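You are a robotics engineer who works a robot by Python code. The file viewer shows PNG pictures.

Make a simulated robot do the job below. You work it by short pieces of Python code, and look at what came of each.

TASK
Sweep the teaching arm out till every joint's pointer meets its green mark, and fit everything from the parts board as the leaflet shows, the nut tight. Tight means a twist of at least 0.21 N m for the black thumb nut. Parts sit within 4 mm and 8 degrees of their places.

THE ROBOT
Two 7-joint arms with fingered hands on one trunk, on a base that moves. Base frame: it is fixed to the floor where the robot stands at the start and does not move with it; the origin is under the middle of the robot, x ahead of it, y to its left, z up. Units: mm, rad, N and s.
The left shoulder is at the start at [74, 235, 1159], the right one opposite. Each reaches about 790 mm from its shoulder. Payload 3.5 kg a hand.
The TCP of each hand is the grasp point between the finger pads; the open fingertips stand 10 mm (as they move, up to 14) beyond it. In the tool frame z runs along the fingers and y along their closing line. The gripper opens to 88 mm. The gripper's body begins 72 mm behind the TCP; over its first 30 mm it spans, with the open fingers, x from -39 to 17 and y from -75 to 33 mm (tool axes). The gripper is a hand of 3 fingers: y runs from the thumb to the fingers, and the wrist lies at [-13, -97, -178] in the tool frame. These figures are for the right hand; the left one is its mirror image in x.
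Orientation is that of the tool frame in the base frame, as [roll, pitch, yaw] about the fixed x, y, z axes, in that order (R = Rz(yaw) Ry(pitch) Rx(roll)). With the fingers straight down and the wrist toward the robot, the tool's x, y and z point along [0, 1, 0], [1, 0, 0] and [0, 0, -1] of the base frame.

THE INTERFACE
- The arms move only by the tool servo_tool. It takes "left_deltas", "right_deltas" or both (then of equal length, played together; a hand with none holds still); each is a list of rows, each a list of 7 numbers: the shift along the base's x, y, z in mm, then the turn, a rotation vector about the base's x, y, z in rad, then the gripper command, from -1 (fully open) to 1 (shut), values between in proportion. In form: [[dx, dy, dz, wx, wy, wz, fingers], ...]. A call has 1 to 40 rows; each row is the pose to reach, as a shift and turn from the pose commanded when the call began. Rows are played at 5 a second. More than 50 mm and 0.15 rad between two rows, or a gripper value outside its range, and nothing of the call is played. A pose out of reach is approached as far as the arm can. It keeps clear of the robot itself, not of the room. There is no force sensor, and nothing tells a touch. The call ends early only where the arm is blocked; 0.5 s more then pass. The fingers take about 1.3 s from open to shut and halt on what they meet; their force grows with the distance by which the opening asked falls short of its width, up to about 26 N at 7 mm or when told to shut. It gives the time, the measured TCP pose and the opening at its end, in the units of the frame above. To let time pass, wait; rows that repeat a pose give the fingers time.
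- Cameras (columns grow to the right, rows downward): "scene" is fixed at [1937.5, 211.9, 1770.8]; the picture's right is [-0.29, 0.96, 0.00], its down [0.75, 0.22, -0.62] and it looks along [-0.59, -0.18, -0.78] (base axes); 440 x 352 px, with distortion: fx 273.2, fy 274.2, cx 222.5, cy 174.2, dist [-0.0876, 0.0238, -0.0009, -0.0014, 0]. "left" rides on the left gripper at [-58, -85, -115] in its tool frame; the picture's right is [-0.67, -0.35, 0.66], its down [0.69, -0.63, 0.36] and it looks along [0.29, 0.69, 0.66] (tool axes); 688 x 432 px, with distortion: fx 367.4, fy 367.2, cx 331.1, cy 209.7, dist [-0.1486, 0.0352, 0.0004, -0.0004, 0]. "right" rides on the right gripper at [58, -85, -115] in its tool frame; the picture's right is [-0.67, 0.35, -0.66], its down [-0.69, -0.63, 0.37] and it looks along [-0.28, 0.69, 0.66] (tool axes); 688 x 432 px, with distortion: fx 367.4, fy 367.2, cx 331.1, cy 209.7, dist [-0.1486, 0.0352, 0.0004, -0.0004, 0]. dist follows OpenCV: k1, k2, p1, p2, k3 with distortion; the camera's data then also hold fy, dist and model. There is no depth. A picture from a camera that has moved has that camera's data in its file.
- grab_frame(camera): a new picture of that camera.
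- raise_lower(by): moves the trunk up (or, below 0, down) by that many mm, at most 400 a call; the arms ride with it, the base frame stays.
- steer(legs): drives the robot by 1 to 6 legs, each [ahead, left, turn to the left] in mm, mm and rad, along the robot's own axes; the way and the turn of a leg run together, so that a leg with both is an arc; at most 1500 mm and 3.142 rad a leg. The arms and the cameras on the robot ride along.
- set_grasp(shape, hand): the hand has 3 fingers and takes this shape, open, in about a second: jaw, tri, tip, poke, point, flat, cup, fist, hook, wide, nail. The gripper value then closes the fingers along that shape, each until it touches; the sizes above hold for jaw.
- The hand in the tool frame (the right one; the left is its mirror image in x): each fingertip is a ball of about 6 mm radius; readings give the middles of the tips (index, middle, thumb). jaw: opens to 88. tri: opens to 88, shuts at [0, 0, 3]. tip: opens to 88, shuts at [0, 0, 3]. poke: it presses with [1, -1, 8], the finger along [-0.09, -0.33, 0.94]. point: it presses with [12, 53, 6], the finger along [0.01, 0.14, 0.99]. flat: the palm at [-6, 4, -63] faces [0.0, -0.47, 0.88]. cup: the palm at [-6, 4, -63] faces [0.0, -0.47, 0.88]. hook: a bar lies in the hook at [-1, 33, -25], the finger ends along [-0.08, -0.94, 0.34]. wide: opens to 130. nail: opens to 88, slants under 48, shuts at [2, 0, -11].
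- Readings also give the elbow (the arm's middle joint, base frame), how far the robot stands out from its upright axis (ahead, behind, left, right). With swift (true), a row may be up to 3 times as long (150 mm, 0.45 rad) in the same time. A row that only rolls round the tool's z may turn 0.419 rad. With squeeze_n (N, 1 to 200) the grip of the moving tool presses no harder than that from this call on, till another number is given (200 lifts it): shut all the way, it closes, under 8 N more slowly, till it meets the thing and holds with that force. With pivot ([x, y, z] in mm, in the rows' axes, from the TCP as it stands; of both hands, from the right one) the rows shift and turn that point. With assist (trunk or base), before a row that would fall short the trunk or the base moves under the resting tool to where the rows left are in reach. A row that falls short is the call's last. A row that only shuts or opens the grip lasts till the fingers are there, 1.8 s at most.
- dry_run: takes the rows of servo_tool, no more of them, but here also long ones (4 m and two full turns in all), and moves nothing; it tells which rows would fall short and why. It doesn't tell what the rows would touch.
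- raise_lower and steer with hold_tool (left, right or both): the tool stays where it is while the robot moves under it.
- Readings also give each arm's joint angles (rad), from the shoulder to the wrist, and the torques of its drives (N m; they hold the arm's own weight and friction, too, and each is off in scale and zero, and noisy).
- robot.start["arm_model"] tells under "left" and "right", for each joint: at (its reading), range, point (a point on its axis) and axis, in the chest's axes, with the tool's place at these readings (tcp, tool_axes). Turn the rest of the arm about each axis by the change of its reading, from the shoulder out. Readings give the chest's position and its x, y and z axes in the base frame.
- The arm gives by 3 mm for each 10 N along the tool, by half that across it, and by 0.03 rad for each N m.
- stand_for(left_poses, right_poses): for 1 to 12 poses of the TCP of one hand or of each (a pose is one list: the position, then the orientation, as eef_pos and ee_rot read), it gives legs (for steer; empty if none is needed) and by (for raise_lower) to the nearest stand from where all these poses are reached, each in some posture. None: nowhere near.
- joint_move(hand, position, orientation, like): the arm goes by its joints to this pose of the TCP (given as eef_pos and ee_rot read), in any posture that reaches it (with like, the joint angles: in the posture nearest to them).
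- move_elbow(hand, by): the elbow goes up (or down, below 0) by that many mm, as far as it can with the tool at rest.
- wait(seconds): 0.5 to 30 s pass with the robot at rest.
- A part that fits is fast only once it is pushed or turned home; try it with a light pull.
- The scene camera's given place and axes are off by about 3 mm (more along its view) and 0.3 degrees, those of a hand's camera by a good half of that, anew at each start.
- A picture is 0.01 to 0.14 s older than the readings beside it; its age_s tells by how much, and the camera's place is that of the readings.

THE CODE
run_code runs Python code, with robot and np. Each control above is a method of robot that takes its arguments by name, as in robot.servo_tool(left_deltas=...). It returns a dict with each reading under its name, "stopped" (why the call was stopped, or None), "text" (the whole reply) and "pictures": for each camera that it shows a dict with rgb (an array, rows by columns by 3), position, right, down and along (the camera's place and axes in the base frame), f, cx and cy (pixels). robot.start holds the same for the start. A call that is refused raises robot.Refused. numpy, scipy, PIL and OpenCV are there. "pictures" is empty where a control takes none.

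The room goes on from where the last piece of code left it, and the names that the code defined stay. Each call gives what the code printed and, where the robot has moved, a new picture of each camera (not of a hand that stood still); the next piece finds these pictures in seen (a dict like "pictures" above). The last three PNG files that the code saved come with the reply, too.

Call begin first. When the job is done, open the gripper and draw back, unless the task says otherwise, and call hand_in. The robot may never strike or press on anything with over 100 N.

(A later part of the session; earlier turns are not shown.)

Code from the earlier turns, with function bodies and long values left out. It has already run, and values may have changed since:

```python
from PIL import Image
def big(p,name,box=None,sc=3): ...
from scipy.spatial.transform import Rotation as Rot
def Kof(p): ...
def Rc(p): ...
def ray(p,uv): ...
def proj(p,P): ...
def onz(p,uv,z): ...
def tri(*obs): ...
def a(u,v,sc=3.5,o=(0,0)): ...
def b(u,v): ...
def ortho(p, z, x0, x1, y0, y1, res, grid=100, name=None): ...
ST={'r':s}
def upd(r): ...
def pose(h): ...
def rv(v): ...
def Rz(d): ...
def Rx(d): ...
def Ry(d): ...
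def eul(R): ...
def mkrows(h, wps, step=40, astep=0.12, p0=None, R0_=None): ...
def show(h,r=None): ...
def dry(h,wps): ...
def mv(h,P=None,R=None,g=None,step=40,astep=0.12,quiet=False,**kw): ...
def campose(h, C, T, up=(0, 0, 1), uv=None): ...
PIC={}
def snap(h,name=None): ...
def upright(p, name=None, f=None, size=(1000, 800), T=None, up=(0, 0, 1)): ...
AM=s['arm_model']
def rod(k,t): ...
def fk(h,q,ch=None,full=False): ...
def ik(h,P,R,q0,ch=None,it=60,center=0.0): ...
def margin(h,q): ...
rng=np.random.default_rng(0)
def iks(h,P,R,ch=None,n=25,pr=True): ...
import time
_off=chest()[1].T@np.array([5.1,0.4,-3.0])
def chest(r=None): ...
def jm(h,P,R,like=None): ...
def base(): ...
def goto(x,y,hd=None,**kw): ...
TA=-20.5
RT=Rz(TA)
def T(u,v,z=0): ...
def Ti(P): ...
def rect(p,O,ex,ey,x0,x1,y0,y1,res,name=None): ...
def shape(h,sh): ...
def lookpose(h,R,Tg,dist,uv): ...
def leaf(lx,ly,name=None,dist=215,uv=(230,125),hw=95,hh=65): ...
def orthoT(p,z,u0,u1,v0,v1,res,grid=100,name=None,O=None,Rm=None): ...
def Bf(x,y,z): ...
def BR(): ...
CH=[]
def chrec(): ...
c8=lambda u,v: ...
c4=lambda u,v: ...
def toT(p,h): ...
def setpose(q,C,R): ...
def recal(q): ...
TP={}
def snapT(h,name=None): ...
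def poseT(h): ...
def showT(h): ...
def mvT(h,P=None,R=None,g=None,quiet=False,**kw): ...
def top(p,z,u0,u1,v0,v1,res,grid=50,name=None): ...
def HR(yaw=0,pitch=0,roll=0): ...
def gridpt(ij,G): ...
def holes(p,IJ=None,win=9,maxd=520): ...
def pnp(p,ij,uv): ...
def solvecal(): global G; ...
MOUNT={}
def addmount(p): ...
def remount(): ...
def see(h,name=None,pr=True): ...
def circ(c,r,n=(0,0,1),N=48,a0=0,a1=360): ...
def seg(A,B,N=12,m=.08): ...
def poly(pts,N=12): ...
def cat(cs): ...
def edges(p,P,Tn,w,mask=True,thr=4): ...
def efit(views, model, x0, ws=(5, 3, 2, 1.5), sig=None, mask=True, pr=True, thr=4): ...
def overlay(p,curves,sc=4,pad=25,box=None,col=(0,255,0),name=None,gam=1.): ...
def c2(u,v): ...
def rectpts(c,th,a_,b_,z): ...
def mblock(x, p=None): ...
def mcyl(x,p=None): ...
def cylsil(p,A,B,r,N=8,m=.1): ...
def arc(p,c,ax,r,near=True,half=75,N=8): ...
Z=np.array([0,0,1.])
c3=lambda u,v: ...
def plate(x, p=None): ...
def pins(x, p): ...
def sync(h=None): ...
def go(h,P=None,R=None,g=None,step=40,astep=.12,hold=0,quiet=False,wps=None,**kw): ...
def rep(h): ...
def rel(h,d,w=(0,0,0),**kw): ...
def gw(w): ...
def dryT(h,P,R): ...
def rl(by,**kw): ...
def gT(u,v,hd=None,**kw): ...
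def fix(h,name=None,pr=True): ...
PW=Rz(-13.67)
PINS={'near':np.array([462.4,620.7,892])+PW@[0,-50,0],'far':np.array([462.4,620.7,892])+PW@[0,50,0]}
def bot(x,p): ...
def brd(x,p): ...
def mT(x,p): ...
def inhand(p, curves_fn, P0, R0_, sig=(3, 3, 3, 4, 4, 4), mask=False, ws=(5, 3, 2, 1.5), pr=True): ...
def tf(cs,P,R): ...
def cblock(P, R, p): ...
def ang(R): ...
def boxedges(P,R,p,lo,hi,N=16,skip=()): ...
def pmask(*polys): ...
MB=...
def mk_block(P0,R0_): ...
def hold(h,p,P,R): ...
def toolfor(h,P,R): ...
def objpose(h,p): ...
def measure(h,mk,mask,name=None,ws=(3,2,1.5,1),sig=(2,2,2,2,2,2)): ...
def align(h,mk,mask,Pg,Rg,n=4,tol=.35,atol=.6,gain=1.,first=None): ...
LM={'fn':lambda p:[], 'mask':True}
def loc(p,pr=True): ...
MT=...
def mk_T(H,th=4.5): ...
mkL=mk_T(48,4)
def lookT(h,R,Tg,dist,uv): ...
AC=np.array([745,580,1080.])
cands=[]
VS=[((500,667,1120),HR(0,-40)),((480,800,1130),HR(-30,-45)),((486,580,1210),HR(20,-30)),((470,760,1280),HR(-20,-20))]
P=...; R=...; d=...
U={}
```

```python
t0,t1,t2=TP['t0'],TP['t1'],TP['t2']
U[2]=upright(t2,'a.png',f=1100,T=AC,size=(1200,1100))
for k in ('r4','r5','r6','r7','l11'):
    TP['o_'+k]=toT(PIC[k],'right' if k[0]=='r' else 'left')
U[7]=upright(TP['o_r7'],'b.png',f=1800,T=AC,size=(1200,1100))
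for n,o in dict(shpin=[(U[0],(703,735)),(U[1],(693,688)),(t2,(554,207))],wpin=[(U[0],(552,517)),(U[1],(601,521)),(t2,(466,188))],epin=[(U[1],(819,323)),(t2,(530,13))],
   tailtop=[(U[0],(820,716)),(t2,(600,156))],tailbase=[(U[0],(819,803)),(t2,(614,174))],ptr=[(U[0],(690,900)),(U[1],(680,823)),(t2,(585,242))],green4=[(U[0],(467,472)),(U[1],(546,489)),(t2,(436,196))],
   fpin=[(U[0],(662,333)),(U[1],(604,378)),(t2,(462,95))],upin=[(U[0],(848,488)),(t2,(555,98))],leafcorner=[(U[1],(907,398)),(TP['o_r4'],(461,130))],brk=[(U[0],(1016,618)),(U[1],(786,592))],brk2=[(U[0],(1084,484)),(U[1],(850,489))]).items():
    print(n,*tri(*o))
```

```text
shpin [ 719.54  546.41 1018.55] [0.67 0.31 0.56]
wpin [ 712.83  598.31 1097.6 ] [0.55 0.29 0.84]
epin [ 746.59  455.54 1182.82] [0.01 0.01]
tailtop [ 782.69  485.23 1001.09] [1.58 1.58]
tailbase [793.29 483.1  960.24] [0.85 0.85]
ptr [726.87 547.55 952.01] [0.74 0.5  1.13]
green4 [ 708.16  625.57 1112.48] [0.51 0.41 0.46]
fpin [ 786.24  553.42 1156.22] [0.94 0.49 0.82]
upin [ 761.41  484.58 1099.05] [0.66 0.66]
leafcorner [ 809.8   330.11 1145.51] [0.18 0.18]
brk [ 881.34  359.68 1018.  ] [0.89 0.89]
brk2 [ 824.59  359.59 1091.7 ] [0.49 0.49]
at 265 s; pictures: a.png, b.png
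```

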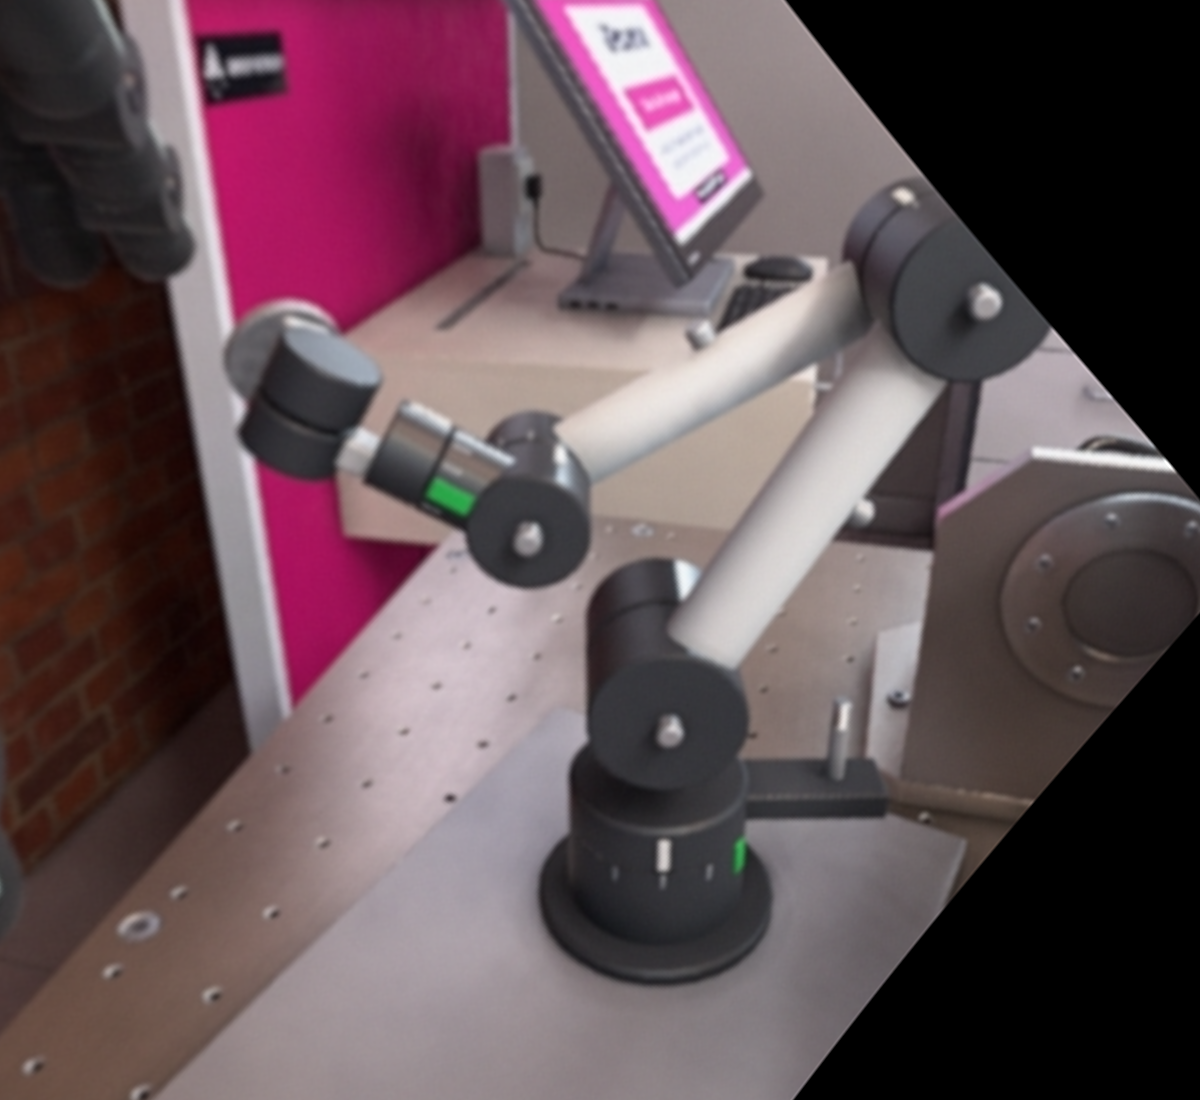

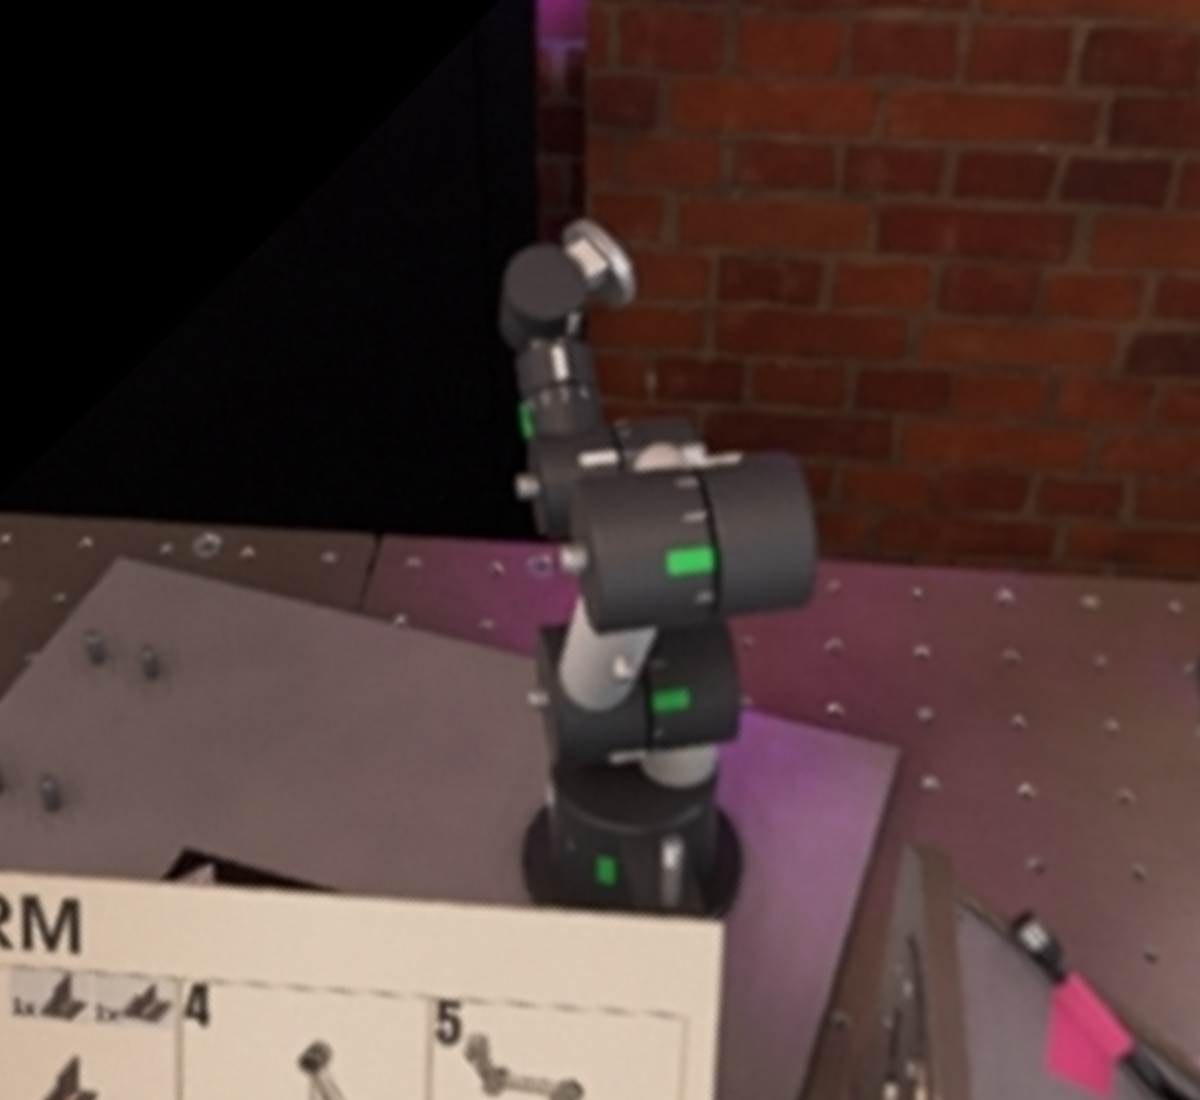

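```python
AP=dict(u=767.,v=560.,rb=38.,rf=52.,hf=8.,hs=48.,ht=72.,h=126.,r2=31.,w2=38.,L1=190.,ru=16.,yu=-20.,r3=27.,w3=35.,L2=170.,rfo=14.,yf=17.,r4=22.,w4=32.,y5=-16.,d5=42.,r5=19.,e5=65.,d6=92.,r6=20.,w6=20.,dfl=36.,rfl=24.,pinl=10.,tail=80.)
AJ=np.array([-60.,-30,150,-60,90,-60])
def aframes(A,J):
    O=np.array([A['u'],A['v'],892.]);R1=Rz(-13.67+J[0]);S=O+Z*A['h']
    R2=R1@Ry(-J[1]);E=S+R2[:,2]*A['L1'];R3=R2@Ry(-J[2]);W=E+R3[:,2]*A['L2'];R4=R3@Ry(-J[3])
    W5=W+R4[:,1]*A['y5'];R5=R4@Rz(J[4]);W6=W5+R5[:,2]*A['d6'];R6=R5@Ry(-J[5])
    return dict(O=O,R1=R1,S=S,R2=R2,E=E,R3=R3,W=W,R4=R4,W5=W5,R5=R5,W6=W6,R6=R6)
def acyls(A,J):
    F=aframes(A,J);O,S,E,W,W5,W6=[F[k] for k in('O','S','E','W','W5','W6')];y=F['R1'][:,1];x=F['R1'][:,0];z5=F['R5'][:,2];y6=F['R5'][:,1];z6=F['R6'][:,2]
    c={}
    c['flange0']=(O,O+Z*A['hf'],A['rf']);c['base']=(O+Z*A['hf'],O+Z*A['hs'],A['rb']);c['tur']=(O+Z*A['hs'],O+Z*A['ht'],A['rb'])
    c['sh+']=(S,S+y*A['w2'],A['r2']);c['sh-']=(S,S-y*A['w2'],A['r2']);c['shpin']=(S-y*A['w2'],S-y*(A['w2']+A['pinl']),4.5)
    c['upper']=(S+y*A['yu'],E+y*A['yu'],A['ru'])
    c['el+']=(E,E+y*A['w3'],A['r3']);c['el-']=(E,E-y*A['w3'],A['r3']);c['elpin']=(E-y*A['w3'],E-y*(A['w3']+A['pinl']),4.5)
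    c['fore']=(E+y*A['yf'],W+y*A['yf'],A['rfo'])
    c['wr+']=(W,W+y*A['w4'],A['r4']);c['wr-']=(W,W-y*A['w4'],A['r4']);c['wrpin']=(W-y*A['w4'],W-y*(A['w4']+A['pinl']),4.5)
    c['r5a']=(W5,W5+z5*A['d5'],A['r5']);c['r5b']=(W5+z5*A['d5'],W5+z5*A['e5'],A['r5'])
    c['w6+']=(W6,W6+y6*A['w6'],A['r6']);c['w6-']=(W6,W6-y6*A['w6'],A['r6'])
    c['fl']=(W6+z6*(A['dfl']-6),W6+z6*A['dfl'],A['rfl'])
    c['tailpin']=(O+x*A['tail']+Z*68,O+x*A['tail']+Z*104,4.)
    return c
def hits(C,P,cyl,eps=.8):
    A_,B_,r=cyl;ax=B_-A_;L=np.linalg.norm(ax);ax=ax/L;r=r-eps
    d=P-C;o=C-A_;oz=o@ax;dz=d@ax;op=o-oz*ax;dp=d-dz[:,None]*ax
    a_=(dp**2).sum(1)+1e-12;b_=dp@op;c_=op@op-r*r;D=b_*b_-a_*c_;ok=D>0;sq=np.sqrt(np.maximum(D,0));t0=(-b_-sq)/a_;t1=(-b_+sq)/a_
    dz=np.where(np.abs(dz)<1e-9,1e-9,dz);s0=(eps-oz)/dz;s1=(L-eps-oz)/dz
    lo=np.maximum(t0,np.minimum(s0,s1));hi=np.minimum(t1,np.maximum(s0,s1))
    return ok&(lo<hi)&(lo<1)&(hi>0)
def cedges(p,cy,names=None):
    out=[]
    for k,(A_,B_,r) in cy.items():
        if names and k not in names: continue
        ax=(B_-A_)/np.linalg.norm(B_-A_);N=30 if k in('upper','fore') else 6
        out+=cylsil(p,A_,B_,r,N,.05)
        n=36 if r>10 else 10
        for c in ((B_,) if k in('sh+','el+','wr+','w6+','tur','r5b') else (A_,B_)):
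            if k in('upper','fore'): continue
            out.append(arc(p,c,ax,r,half=180-180/n,N=n))
    return cat(out)
def visible(p,P,cy):
    v=np.ones(len(P),bool)
    for c in cy.values(): v&=~hits(p['position'],P,c)
    return v
def armfit(views,A,J,keys,jfree,ws=(5,3,2,1.5),masks=None,names=None,jsig=5.):
    A=dict(A);J=np.array(J,float)
    for w in ws:
        cy=acyls(A,J);VIS={id(p):visible(p,cedges(p,cy,names)[0],cy) for p in views}
        def un(x):
            A2=dict(A);A2.update(zip(keys,x[:len(keys)]));J2=J.copy();J2[jfree]=x[len(keys):];return A2,J2
        def m(x,p):
            P,Tn=cedges(p,acyls(*un(x)),names);v=VIS[id(p)];return [(P[v],Tn[v])]
        x=efit(views,m,np.r_[[A[k] for k in keys],J[jfree]],ws=(w,),sig=[3.]*len(keys)+[jsig]*len(jfree),pr=False,mask=True if masks is None else masks,thr=3)
        A,J=un(x)
    return A,J
def armcurves(p,A,J):
    cy=acyls(A,J);P,Tn=cedges(p,cy);v=visible(p,P,cy);return [(P[v],Tn[v])]
for i,n in ((0,'a'),(2,'b'),(7,'c')): overlay(U[i],armcurves(U[i],AP,AJ),sc=1,box=(0,0,1200,1100),name=n+'.png',gam=.7)
```

```text
at 265 s; pictures: a.png, b.png, c.png
```

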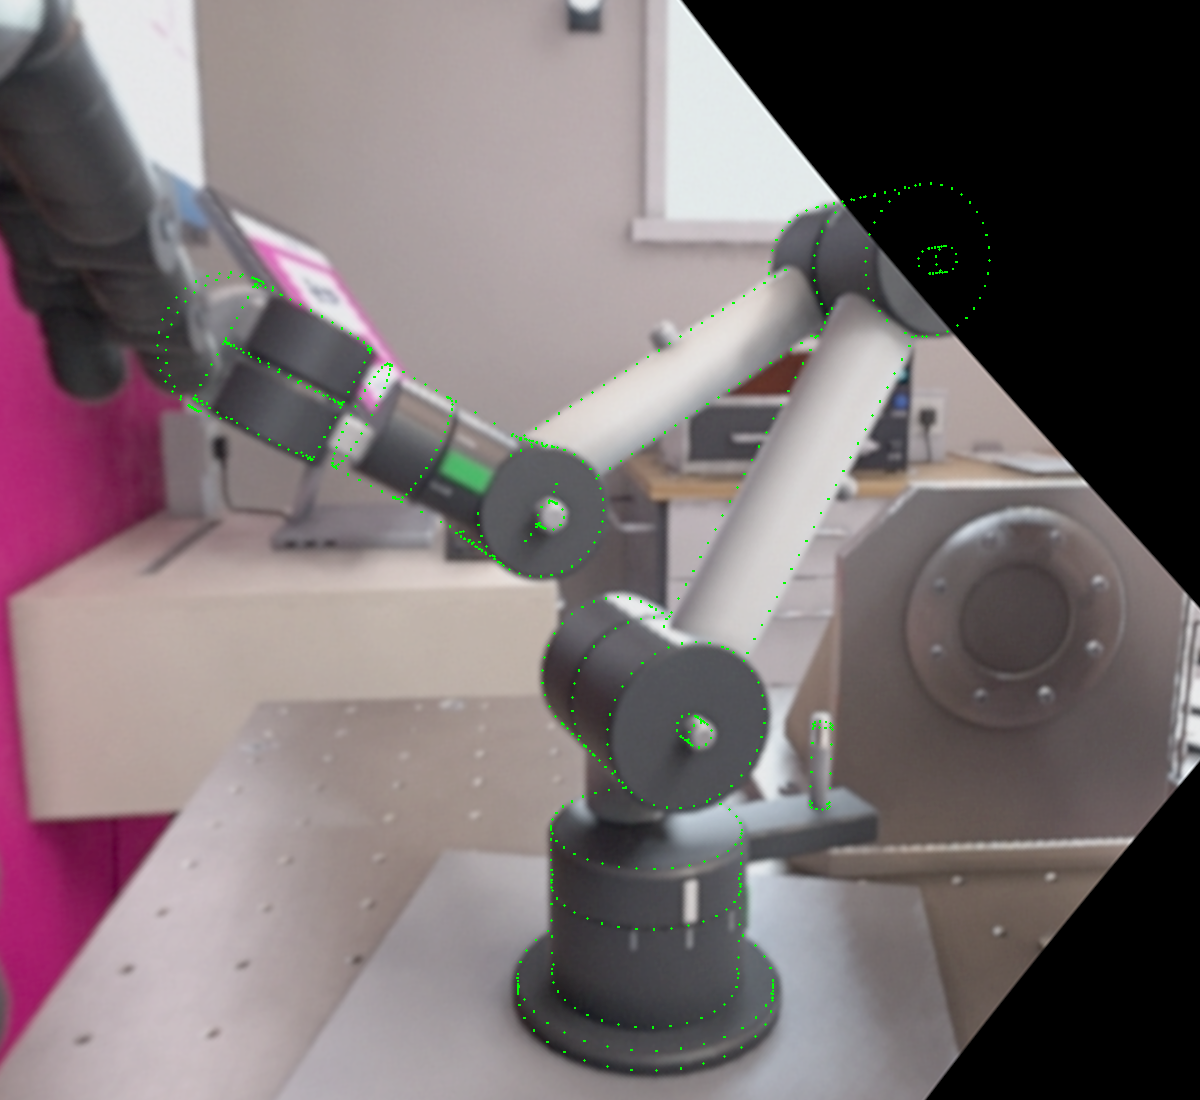

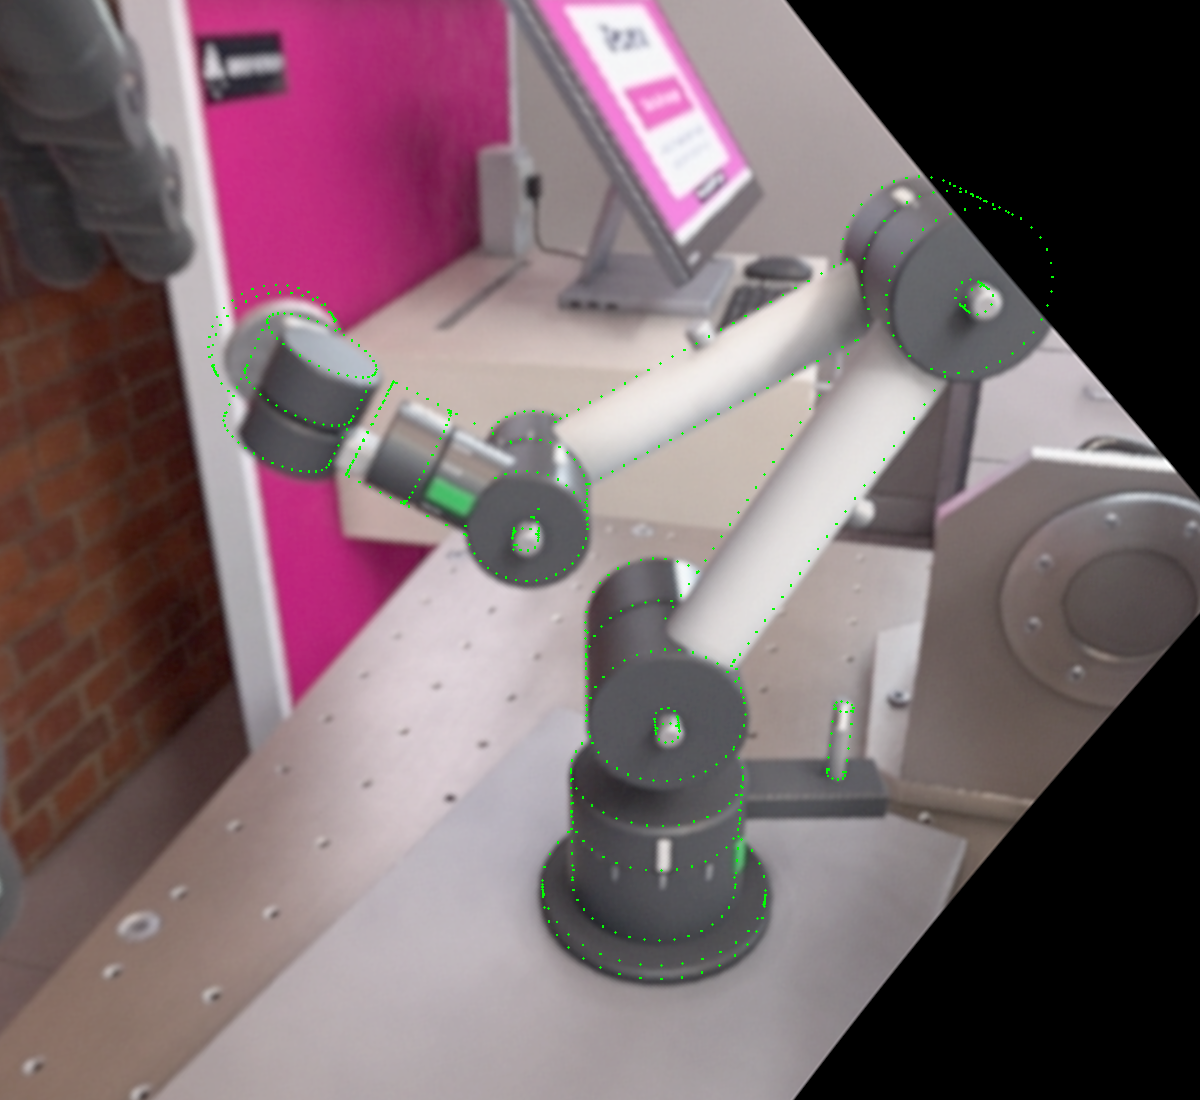

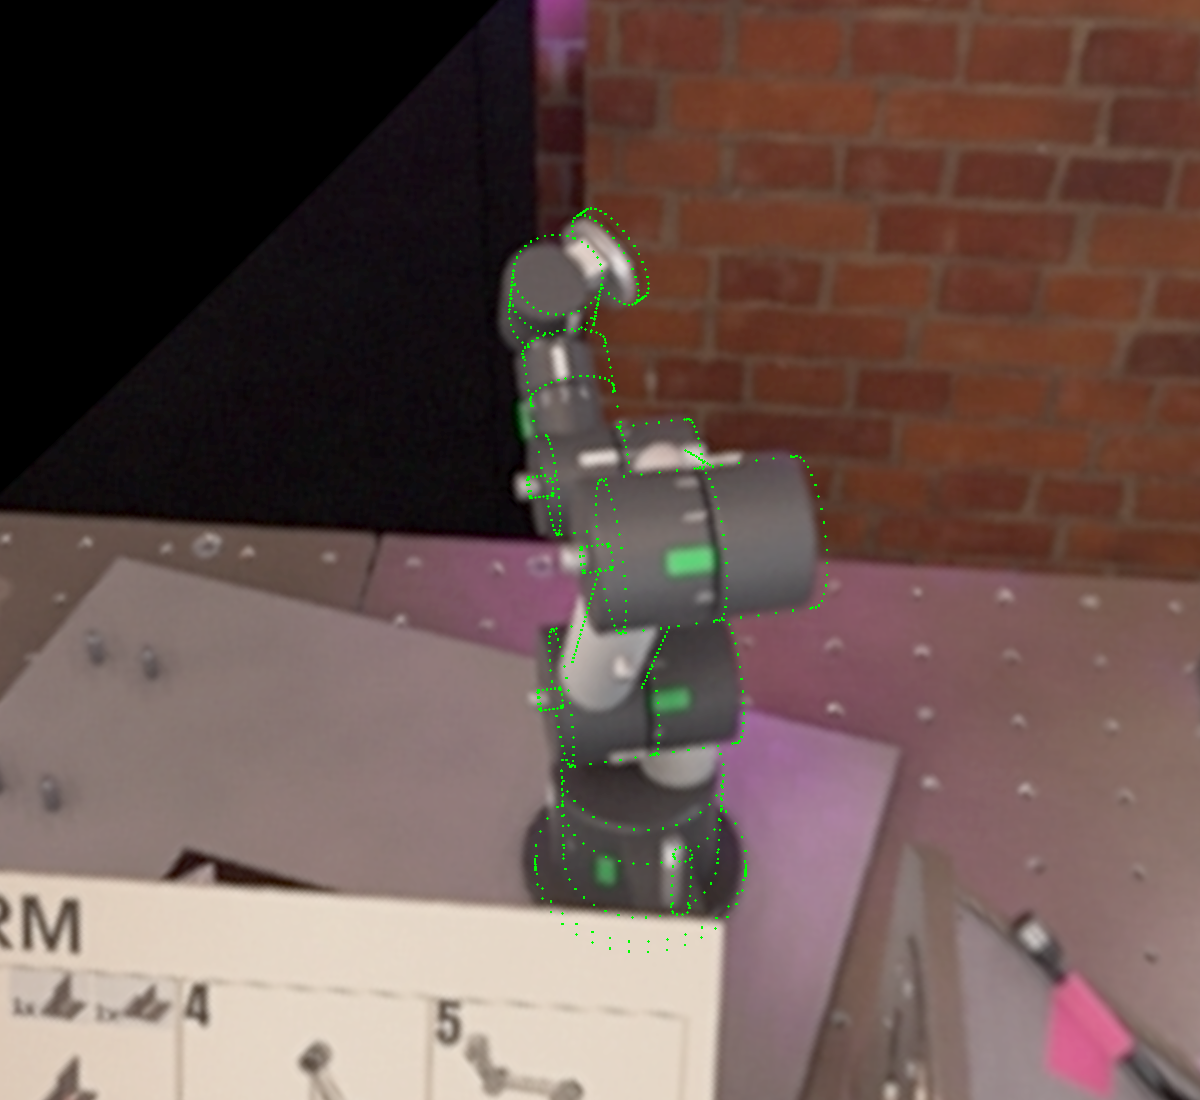

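```python
AP.update(u=765.,rb=40.,rf=54.,w2=40.,w3=38.,w4=34.,y5=-18.,r5=17.,e5=62.,d6=89.,r6=19.,dfl=34.,rfl=20.,ru=15.)
views=[t0,t1,t2,TP['o_r7'],TP['o_r6']]
keys=list(AP.keys())
t=time.time();AP,AJ=armfit(views,AP,AJ,keys,[0,1,2,3,4,5],ws=(3,2,1.5,1.5));print(time.time()-t)
print({k:round(v,1) for k,v in AP.items()},AJ)
for i,n in ((1,'a'),(2,'b')): overlay(U[i],armcurves(U[i],AP,AJ),sc=1,box=(0,0,1200,1100),name=n+'.png',gam=.7)
```

```text
187.53666496276855
{'u': np.float64(764.8), 'v': np.float64(559.5), 'rb': np.float64(39.6), 'rf': np.float64(54.5), 'hf': np.float64(7.0), 'hs': np.float64(49.3), 'ht': np.float64(70.5), 'h': np.float64(126.6), 'r2': np.float64(31.2), 'w2': np.float64(40.7), 'L1': np.float64(190.0), 'ru': np.float64(15.7), 'yu': np.float64(-21.5), 'r3': np.float64(26.6), 'w3': np.float64(39.9), 'L2': np.float64(170.3), 'rfo': np.float64(14.5), 'yf': np.float64(20.2), 'r4': np.float64(22.5), 'w4': np.float64(33.9), 'y5': np.float64(-19.4), 'd5': np.float64(41.0), 'r5': np.float64(15.7), 'e5': np.float64(60.5), 'd6': np.float64(88.9), 'r6': np.float64(18.0), 'w6': np.float64(20.6), 'dfl': np.float64(37.9), 'rfl': np.float64(20.6), 'pinl': np.float64(7.9), 'tail': np.float64(78.2)} [-59.93 -30.15 150.36 -59.6   91.27 -60.72]
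at 265 s; pictures: a.png, b.png
```

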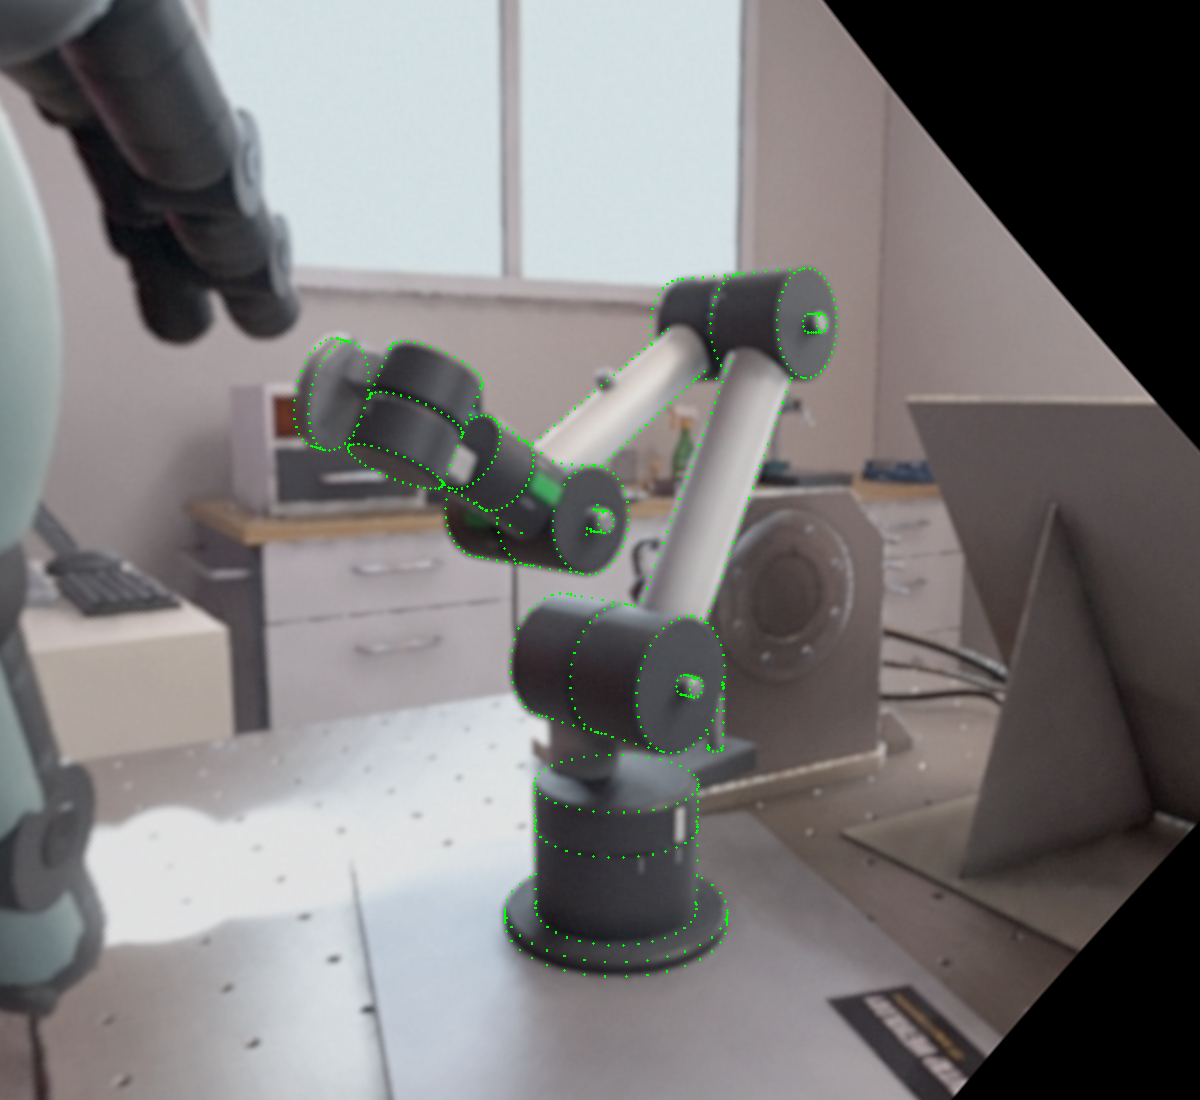

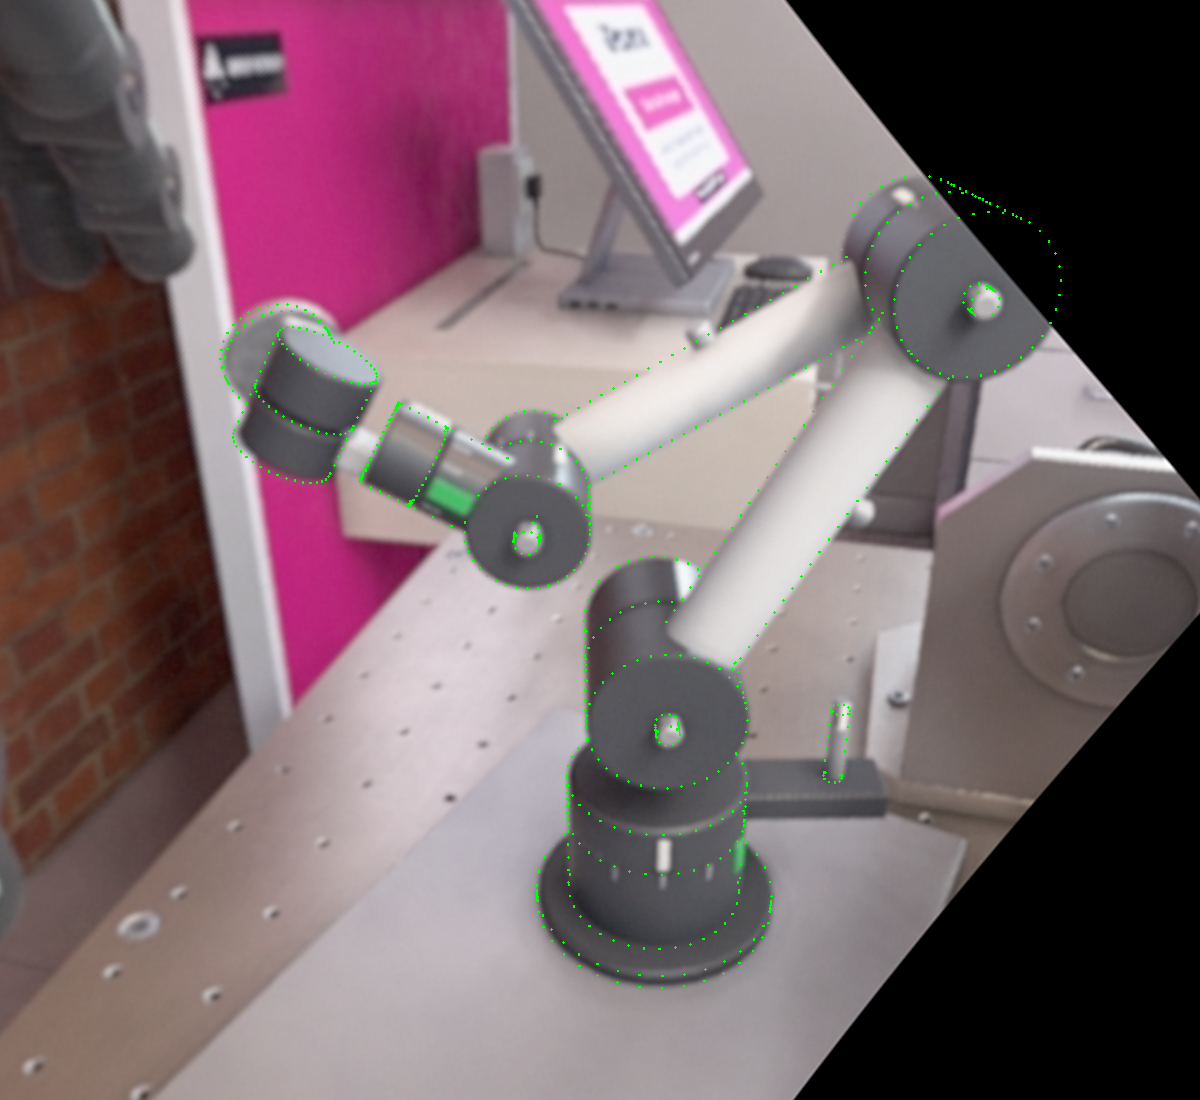

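```python
def Rc(p):
    k=p.get('_k')
    if k is None or k[0] is not p['right']:
        M=np.stack([p['right'],p['down'],p['along']],1).astype(float);U_,_,V_=np.linalg.svd(M);k=p['_k']=(p['right'],U_@V_)
    return k[1]
def proj(p,P):
    q=(np.atleast_2d(np.asarray(P,float))-p['position'])@Rc(p);n=q[:,:2]/np.where(np.abs(q[:,2:])<1e-6,1e-6,q[:,2:]);r2=(n**2).sum(1);k1,k2,p1,p2,k3=p['dist'];f=1+k1*r2+k2*r2**2
    u=n[:,0]*f+2*p1*n[:,0]*n[:,1]+p2*(r2+2*n[:,0]**2); v=n[:,1]*f+p1*(r2+2*n[:,1]**2)+2*p2*n[:,0]*n[:,1]
    return np.stack([u*p['f']+p['cx'],v*p['fy']+p['cy']],1).squeeze()
AP={k:float(v) for k,v in AP.items()};AP.update(hf=7.5,h=126.3,ru=15.,rfo=13.5)
AJ=np.array([-60.,-30,150,-60,90,-60]);JF=np.array([0.,30,60,60,0,30])
r6=TP['o_r6'];r7=TP['o_r7']
W=Image.new('RGB',(1500,900));W.paste(Image.fromarray(r6['rgb']).crop((60,50,240,250)).resize((720,800),Image.BICUBIC),(0,0));W.paste(Image.fromarray(r7['rgb']).crop((140,160,320,360)).resize((720,800),Image.BICUBIC),(750,0));W.save('a.png')
top(r6,880,700,1250,0,800,1,name='b.png')
for k,v in aframes(AP,JF).items():
    if v.ndim==1: print(k,v)
```

```text
O [764.78 559.47 892.  ]
S [ 764.78  559.47 1018.3 ]
E [ 672.46  581.92 1182.86]
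W [ 507.    622.16 1182.86]
W5 [ 502.4   603.29 1182.86]
W6 [ 459.22  613.79 1105.89]
at 265 s; pictures: a.png, b.png
```

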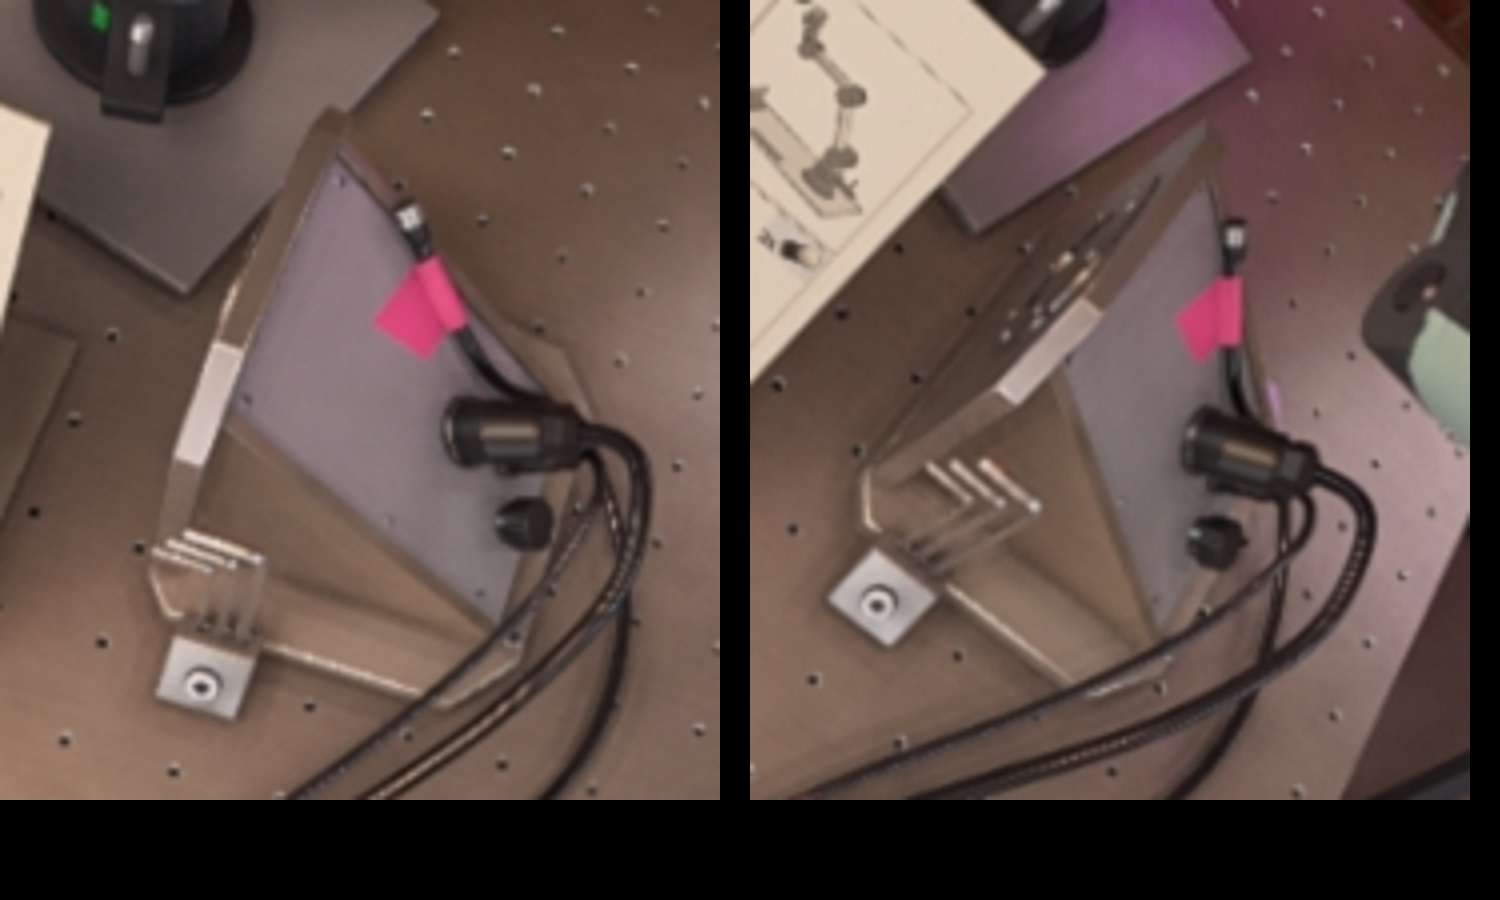

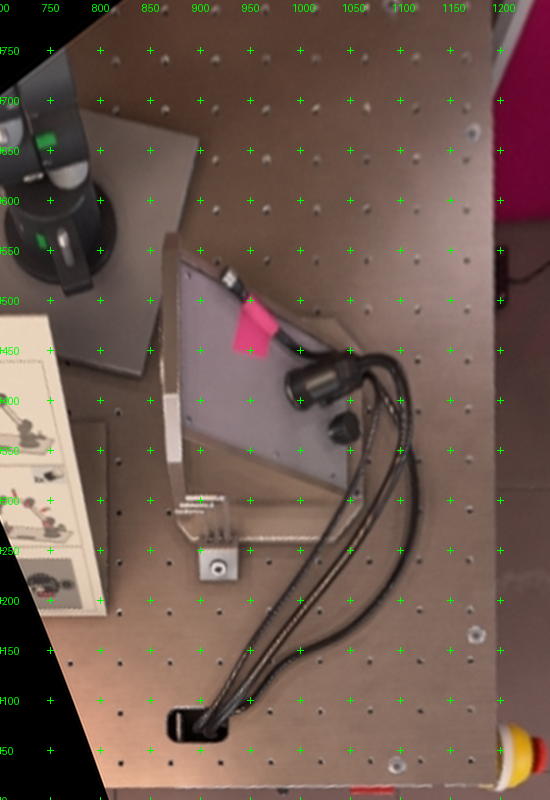

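```python
print(tri((r6,a(215,343,4,(60,50))),(r7,a(1082-750,299,4,(140,160))),(U[0],(1084,484))))
print(tri((r6,a(175,460,4,(60,50))),(r7,a(1000-750,392,4,(140,160)))))
print(tri((U[0],(912,486)),(U[2],(1032,450)),(U[1],(735,494))))
print(tri((r6,a(260,560,4,(60,50))),(r7,a(1035-750,507,4,(140,160)))))
GIJ=[(i,j) for i in range(0,24) for j in range(-10,6)]
from scipy.spatial import cKDTree
def quad(O,e1,e2,d=8):
    O,e1,e2=[np.array(x,float) for x in(O,e1,e2)];s1=np.linspace(0,1,int(np.linalg.norm(e1)/d)+2);s2=np.linspace(0,1,int(np.linalg.norm(e2)/d)+2)
    return (O+s1[:,None,None]*e1+s2[None,:,None]*e2).reshape(-1,3)
def boxpts(lo,hi,d=8,R=np.eye(3),O=np.zeros(3)):
    lo=np.array(lo,float);D=np.diag(np.array(hi,float)-lo);o=[]
    for i in range(3):
        j,k=[x for x in range(3) if x!=i];o+=[quad(lo,D[j],D[k],d),quad(lo+D[i],D[j],D[k],d)]
    return np.vstack(o)@R.T+O
def cylpts(c,d=5):
    A_,B_,r=c;ax=B_-A_;L=np.linalg.norm(ax);o=[]
    for t in np.linspace(0,1,int(L/d)+2): o.append(circ(A_+ax*t,r,ax,max(6,int(6.3*r/d)))[0])
    for rr in np.arange(r-d,0,-d):
        for c_ in(A_,B_): o.append(circ(c_,rr,ax,max(4,int(6.3*rr/d)))[0])
    return np.vstack(o)
ENV={}
ENV['leaf']=np.vstack([quad((389,180,885),(421,0,0),(0,152,262),6),quad((389,180,884),(421,0,0),(0,195,0),12)]+[np.array([[u_,180+(1-s_)*t_*195+s_*115,884+s_*198] for s_ in np.linspace(0,1,25) for t_ in np.linspace(0,1,20)]) for u_ in(445,755)])
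ENV['brk']=np.vstack([boxpts((880,270,880),(900,465,1098)),quad((900,280,1075),(0,170,0),(160,0,-170)),boxpts((900,240,880),(935,280,985)),boxpts((980,150,880),(1120,450,1050),14)])
ENV['table']=quad((0,0,881),(1200,0,0),(0,800,0),15)
ENV['Ts']=np.vstack([boxpts((-29,-40,0),(29,40,20),6,PW,PINS[k]) for k in PINS]+[boxpts((-3,-36,10),(3,36,h_),5,PW,PINS[k]) for k,h_ in(('near',41),('far',63))])
ENV['decoy']=boxpts((262,245,880),(320,505,945))
ENV['board']=boxpts((20,40,880),(240,440,896),10)
def armenv(J,skip=()):
    F=aframes(AP,J);cy=acyls(AP,J);o=[cylpts(c) for k,c in cy.items() if k not in skip]
    o.append(boxpts((38,-13,52),(100,13,68),5,F['R1'],F['O']))
    return np.vstack(o)
def handsph(h,w=50):
    sx=1 if h=='right' else -1;y=w/2+6;S=[]
    for x in(5,-9):
        for t,(yy,zz,r) in enumerate([(y,3,7),(y+3,-8,8),(y+4,-19,9),(max(y,22)+3,-30,9),(max(y*.8,24)+2,-42,9),(26,-55,10)]): S.append((x*sx-(0 if t<3 else 2*sx),yy,zz,r))
    for yy,zz,r in [(-y,3,7),(-y-3,-8,9),(-y-4,-20,10),(-max(y,20)-4,-33,12),(-max(y*.8,26)-2,-50,16),(-30,-68,19)]: S.append((0,yy,zz,r))
    hand=np.array(S+[(-8*sx,8,-75,24),(-10*sx,-20,-92,28),(-11*sx,-48,-112,32),(-12*sx,-72,-145,42),(-13*sx,-97,-178,50),(58*sx,-85,-115,22),(45*sx,-95,-135,25)],float)
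    return hand
def chestT(u,v,hd,zc):
    c=np.array(CH)[::-1];x=np.interp(zc,c[:,0],c[:,1]);pt=np.interp(zc,c[:,0],c[:,2]);R=Rz(hd)@rv([0,pt,0])
    return np.array([u,v,0])+Rz(hd)@[x,0,zc]+R@_off,R
def chestnow():
    c,R=chest();return Ti(c),RT.T@R
def spheres(h,q,ch,w=50):
    P,R,pts,_=fk(h,q,ch,True);hs=handsph(h,w);H=np.c_[P+hs[:,:3]@R.T,hs[:,3]]
    up=np.array([np.r_[pts[1]+(pts[3]-pts[1])*t,62] for t in np.linspace(0,1,8)]);fo=np.array([np.r_[pts[3]+(pts[5]-pts[3])*t,58-8*t] for t in np.linspace(0,1,10)])
    return dict(fing=H[:18],hand=H[18:],fore=fo,upper=up)
def clear(h,q,ch,trees,w=50):
    o={}
    for part,S in spheres(h,q,ch,w).items():
        best=(1e9,None)
        for k,t in trees.items():
            d=(t.query(S[:,:3])[0]-S[:,3]).min()
            if d<best[0]: best=(round(d),k)
        o[part]=best
    return o
TREES={k:cKDTree(v) for k,v in ENV.items()}
def trees(J,skip=()): return dict(TREES,arm=cKDTree(armenv(J,skip)))
def logR(R):
    c=np.clip((np.trace(R)-1)/2,-1,1);t=np.arccos(c);v=np.array([R[2,1]-R[1,2],R[0,2]-R[2,0],R[1,0]-R[0,1]])
    return v/2 if t<1e-5 else (v*t/(2*np.sin(t)) if t<3.13 else Rot.from_matrix(R).as_rotvec())
def ik(h,P,R,q0,ch,it=60,pull=.15):
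    m=AM[h];q=np.array(q0,float);lo=m['range'][:,0]+.02;hi=m['range'][:,1]-.02;mid=(lo+hi)/2;hw=(hi-lo)/2
    for k in range(it):
        p,r,pts,axs=fk(h,q,ch,True);e=np.r_[(P-p)/300,logR(R@r.T)];ne=np.linalg.norm(e)
        if ne<1.5e-3 and k>4: break
        J=np.vstack([np.cross(axs,p-pts).T/300,axs.T]);Ji=J.T@np.linalg.inv(J@J.T+(2e-4+.01*ne)*np.eye(6))
        dq=Ji@(e*min(1,.4/(ne+1e-9)))
        if k<8:
            n=np.linalg.svd(J)[2][-1];x=(q-mid)/hw;g=-x**7*2;g[2]+=(-.95-q[2])*1.;dq+=n*np.clip(n@g*pull*3,-.15,.15)
        n=np.abs(dq).max()
        if n>.35:dq*=.35/n
        q=np.clip(q+dq,lo,hi)
    return q,ne
def ikall(h,P,R,ch,n=14):
    m=AM[h];out=[]
    for i in range(n):
        q0=rng.uniform(m['range'][:,0]*.8,m['range'][:,1]*.8);q0[:4]=np.array([1.6,1.2,-.9,1.3])+rng.normal(0,.2,4)
        q,e=ik(h,np.array(P,float),R,q0,ch);q,e=ik(h,np.array(P,float),R,q,ch,it=20)
        if e<4e-3 and all(np.abs(q-o)[4:].max()>1.2 for o in out): out.append(q)
    return sorted(out,key=lambda q:-margin(h,q))
def sim(h,poses,ch,q0=None,envs=None,w=50,pr=True):
    # poses: list of (P,R); envs: list of tree dicts
    starts=[q0] if q0 is not None else ikall(h,*poses[0],ch);res=[]
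    for q in starts:
        qs=[];ok=True
        for i,(P,R) in enumerate(poses):
            q,e=ik(h,np.array(P,float),R,q,ch);qs.append(q)
            if e>6e-3: ok=False;break
        worst={}
        if envs is not None:
            for i,q in enumerate(qs):
                for k,v in clear(h,q,ch,envs[i] if isinstance(envs,list) else envs,w).items():
                    if k not in worst or v[0]<worst[k][0]: worst[k]=v+(i,)
        res.append((ok,qs,worst))
        if pr: print('ok' if ok else 'FAIL@%d'%(len(qs)-1),'m %.2f'%min(margin(h,q) for q in qs),qs[0],qs[-1],worst)
    if not starts and pr: print('no ik')
    return res
q,e=ik('left',*poseT('left'),ST['r']['left_joint angles'],chestnow());print(q,e,ST['r']['left_joint angles'])
print(clear('left',q,chestnow(),trees(AJ)));print(chestnow()[0],chestT(*Ti([*base()[:2],0])[:2],np.degrees(base()[2])-TA,1065)[0])
```

```text
(array([ 881.63,  318.25, 1079.7 ]), array([ 6.1,  4.9, 10.9]))
(array([ 880.29,  271.68, 1053.44]), array([0.27, 0.27]))
(array([ 866.89,  418.06, 1088.54]), array([4.35, 3.45, 3.42]))
(array([ 922.69,  250.15, 1037.98]), array([0.18, 0.18]))
[ 2.    0.7  -0.88  0.97  1.06 -1.7   1.4 ] 0.00045167194601815325 [1.92, 0.623, -0.641, 0.969, 0.897, -1.765, 1.325]
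{'fing': (200, 'arm'), 'hand': (170, 'leaf'), 'fore': (222, 'leaf'), 'upper': (176, 'table')}
[-221.88  393.01 1064.49] [-219.94  393.08 1061.47]
at 265 s; pictures: none, as the robot has not moved
```

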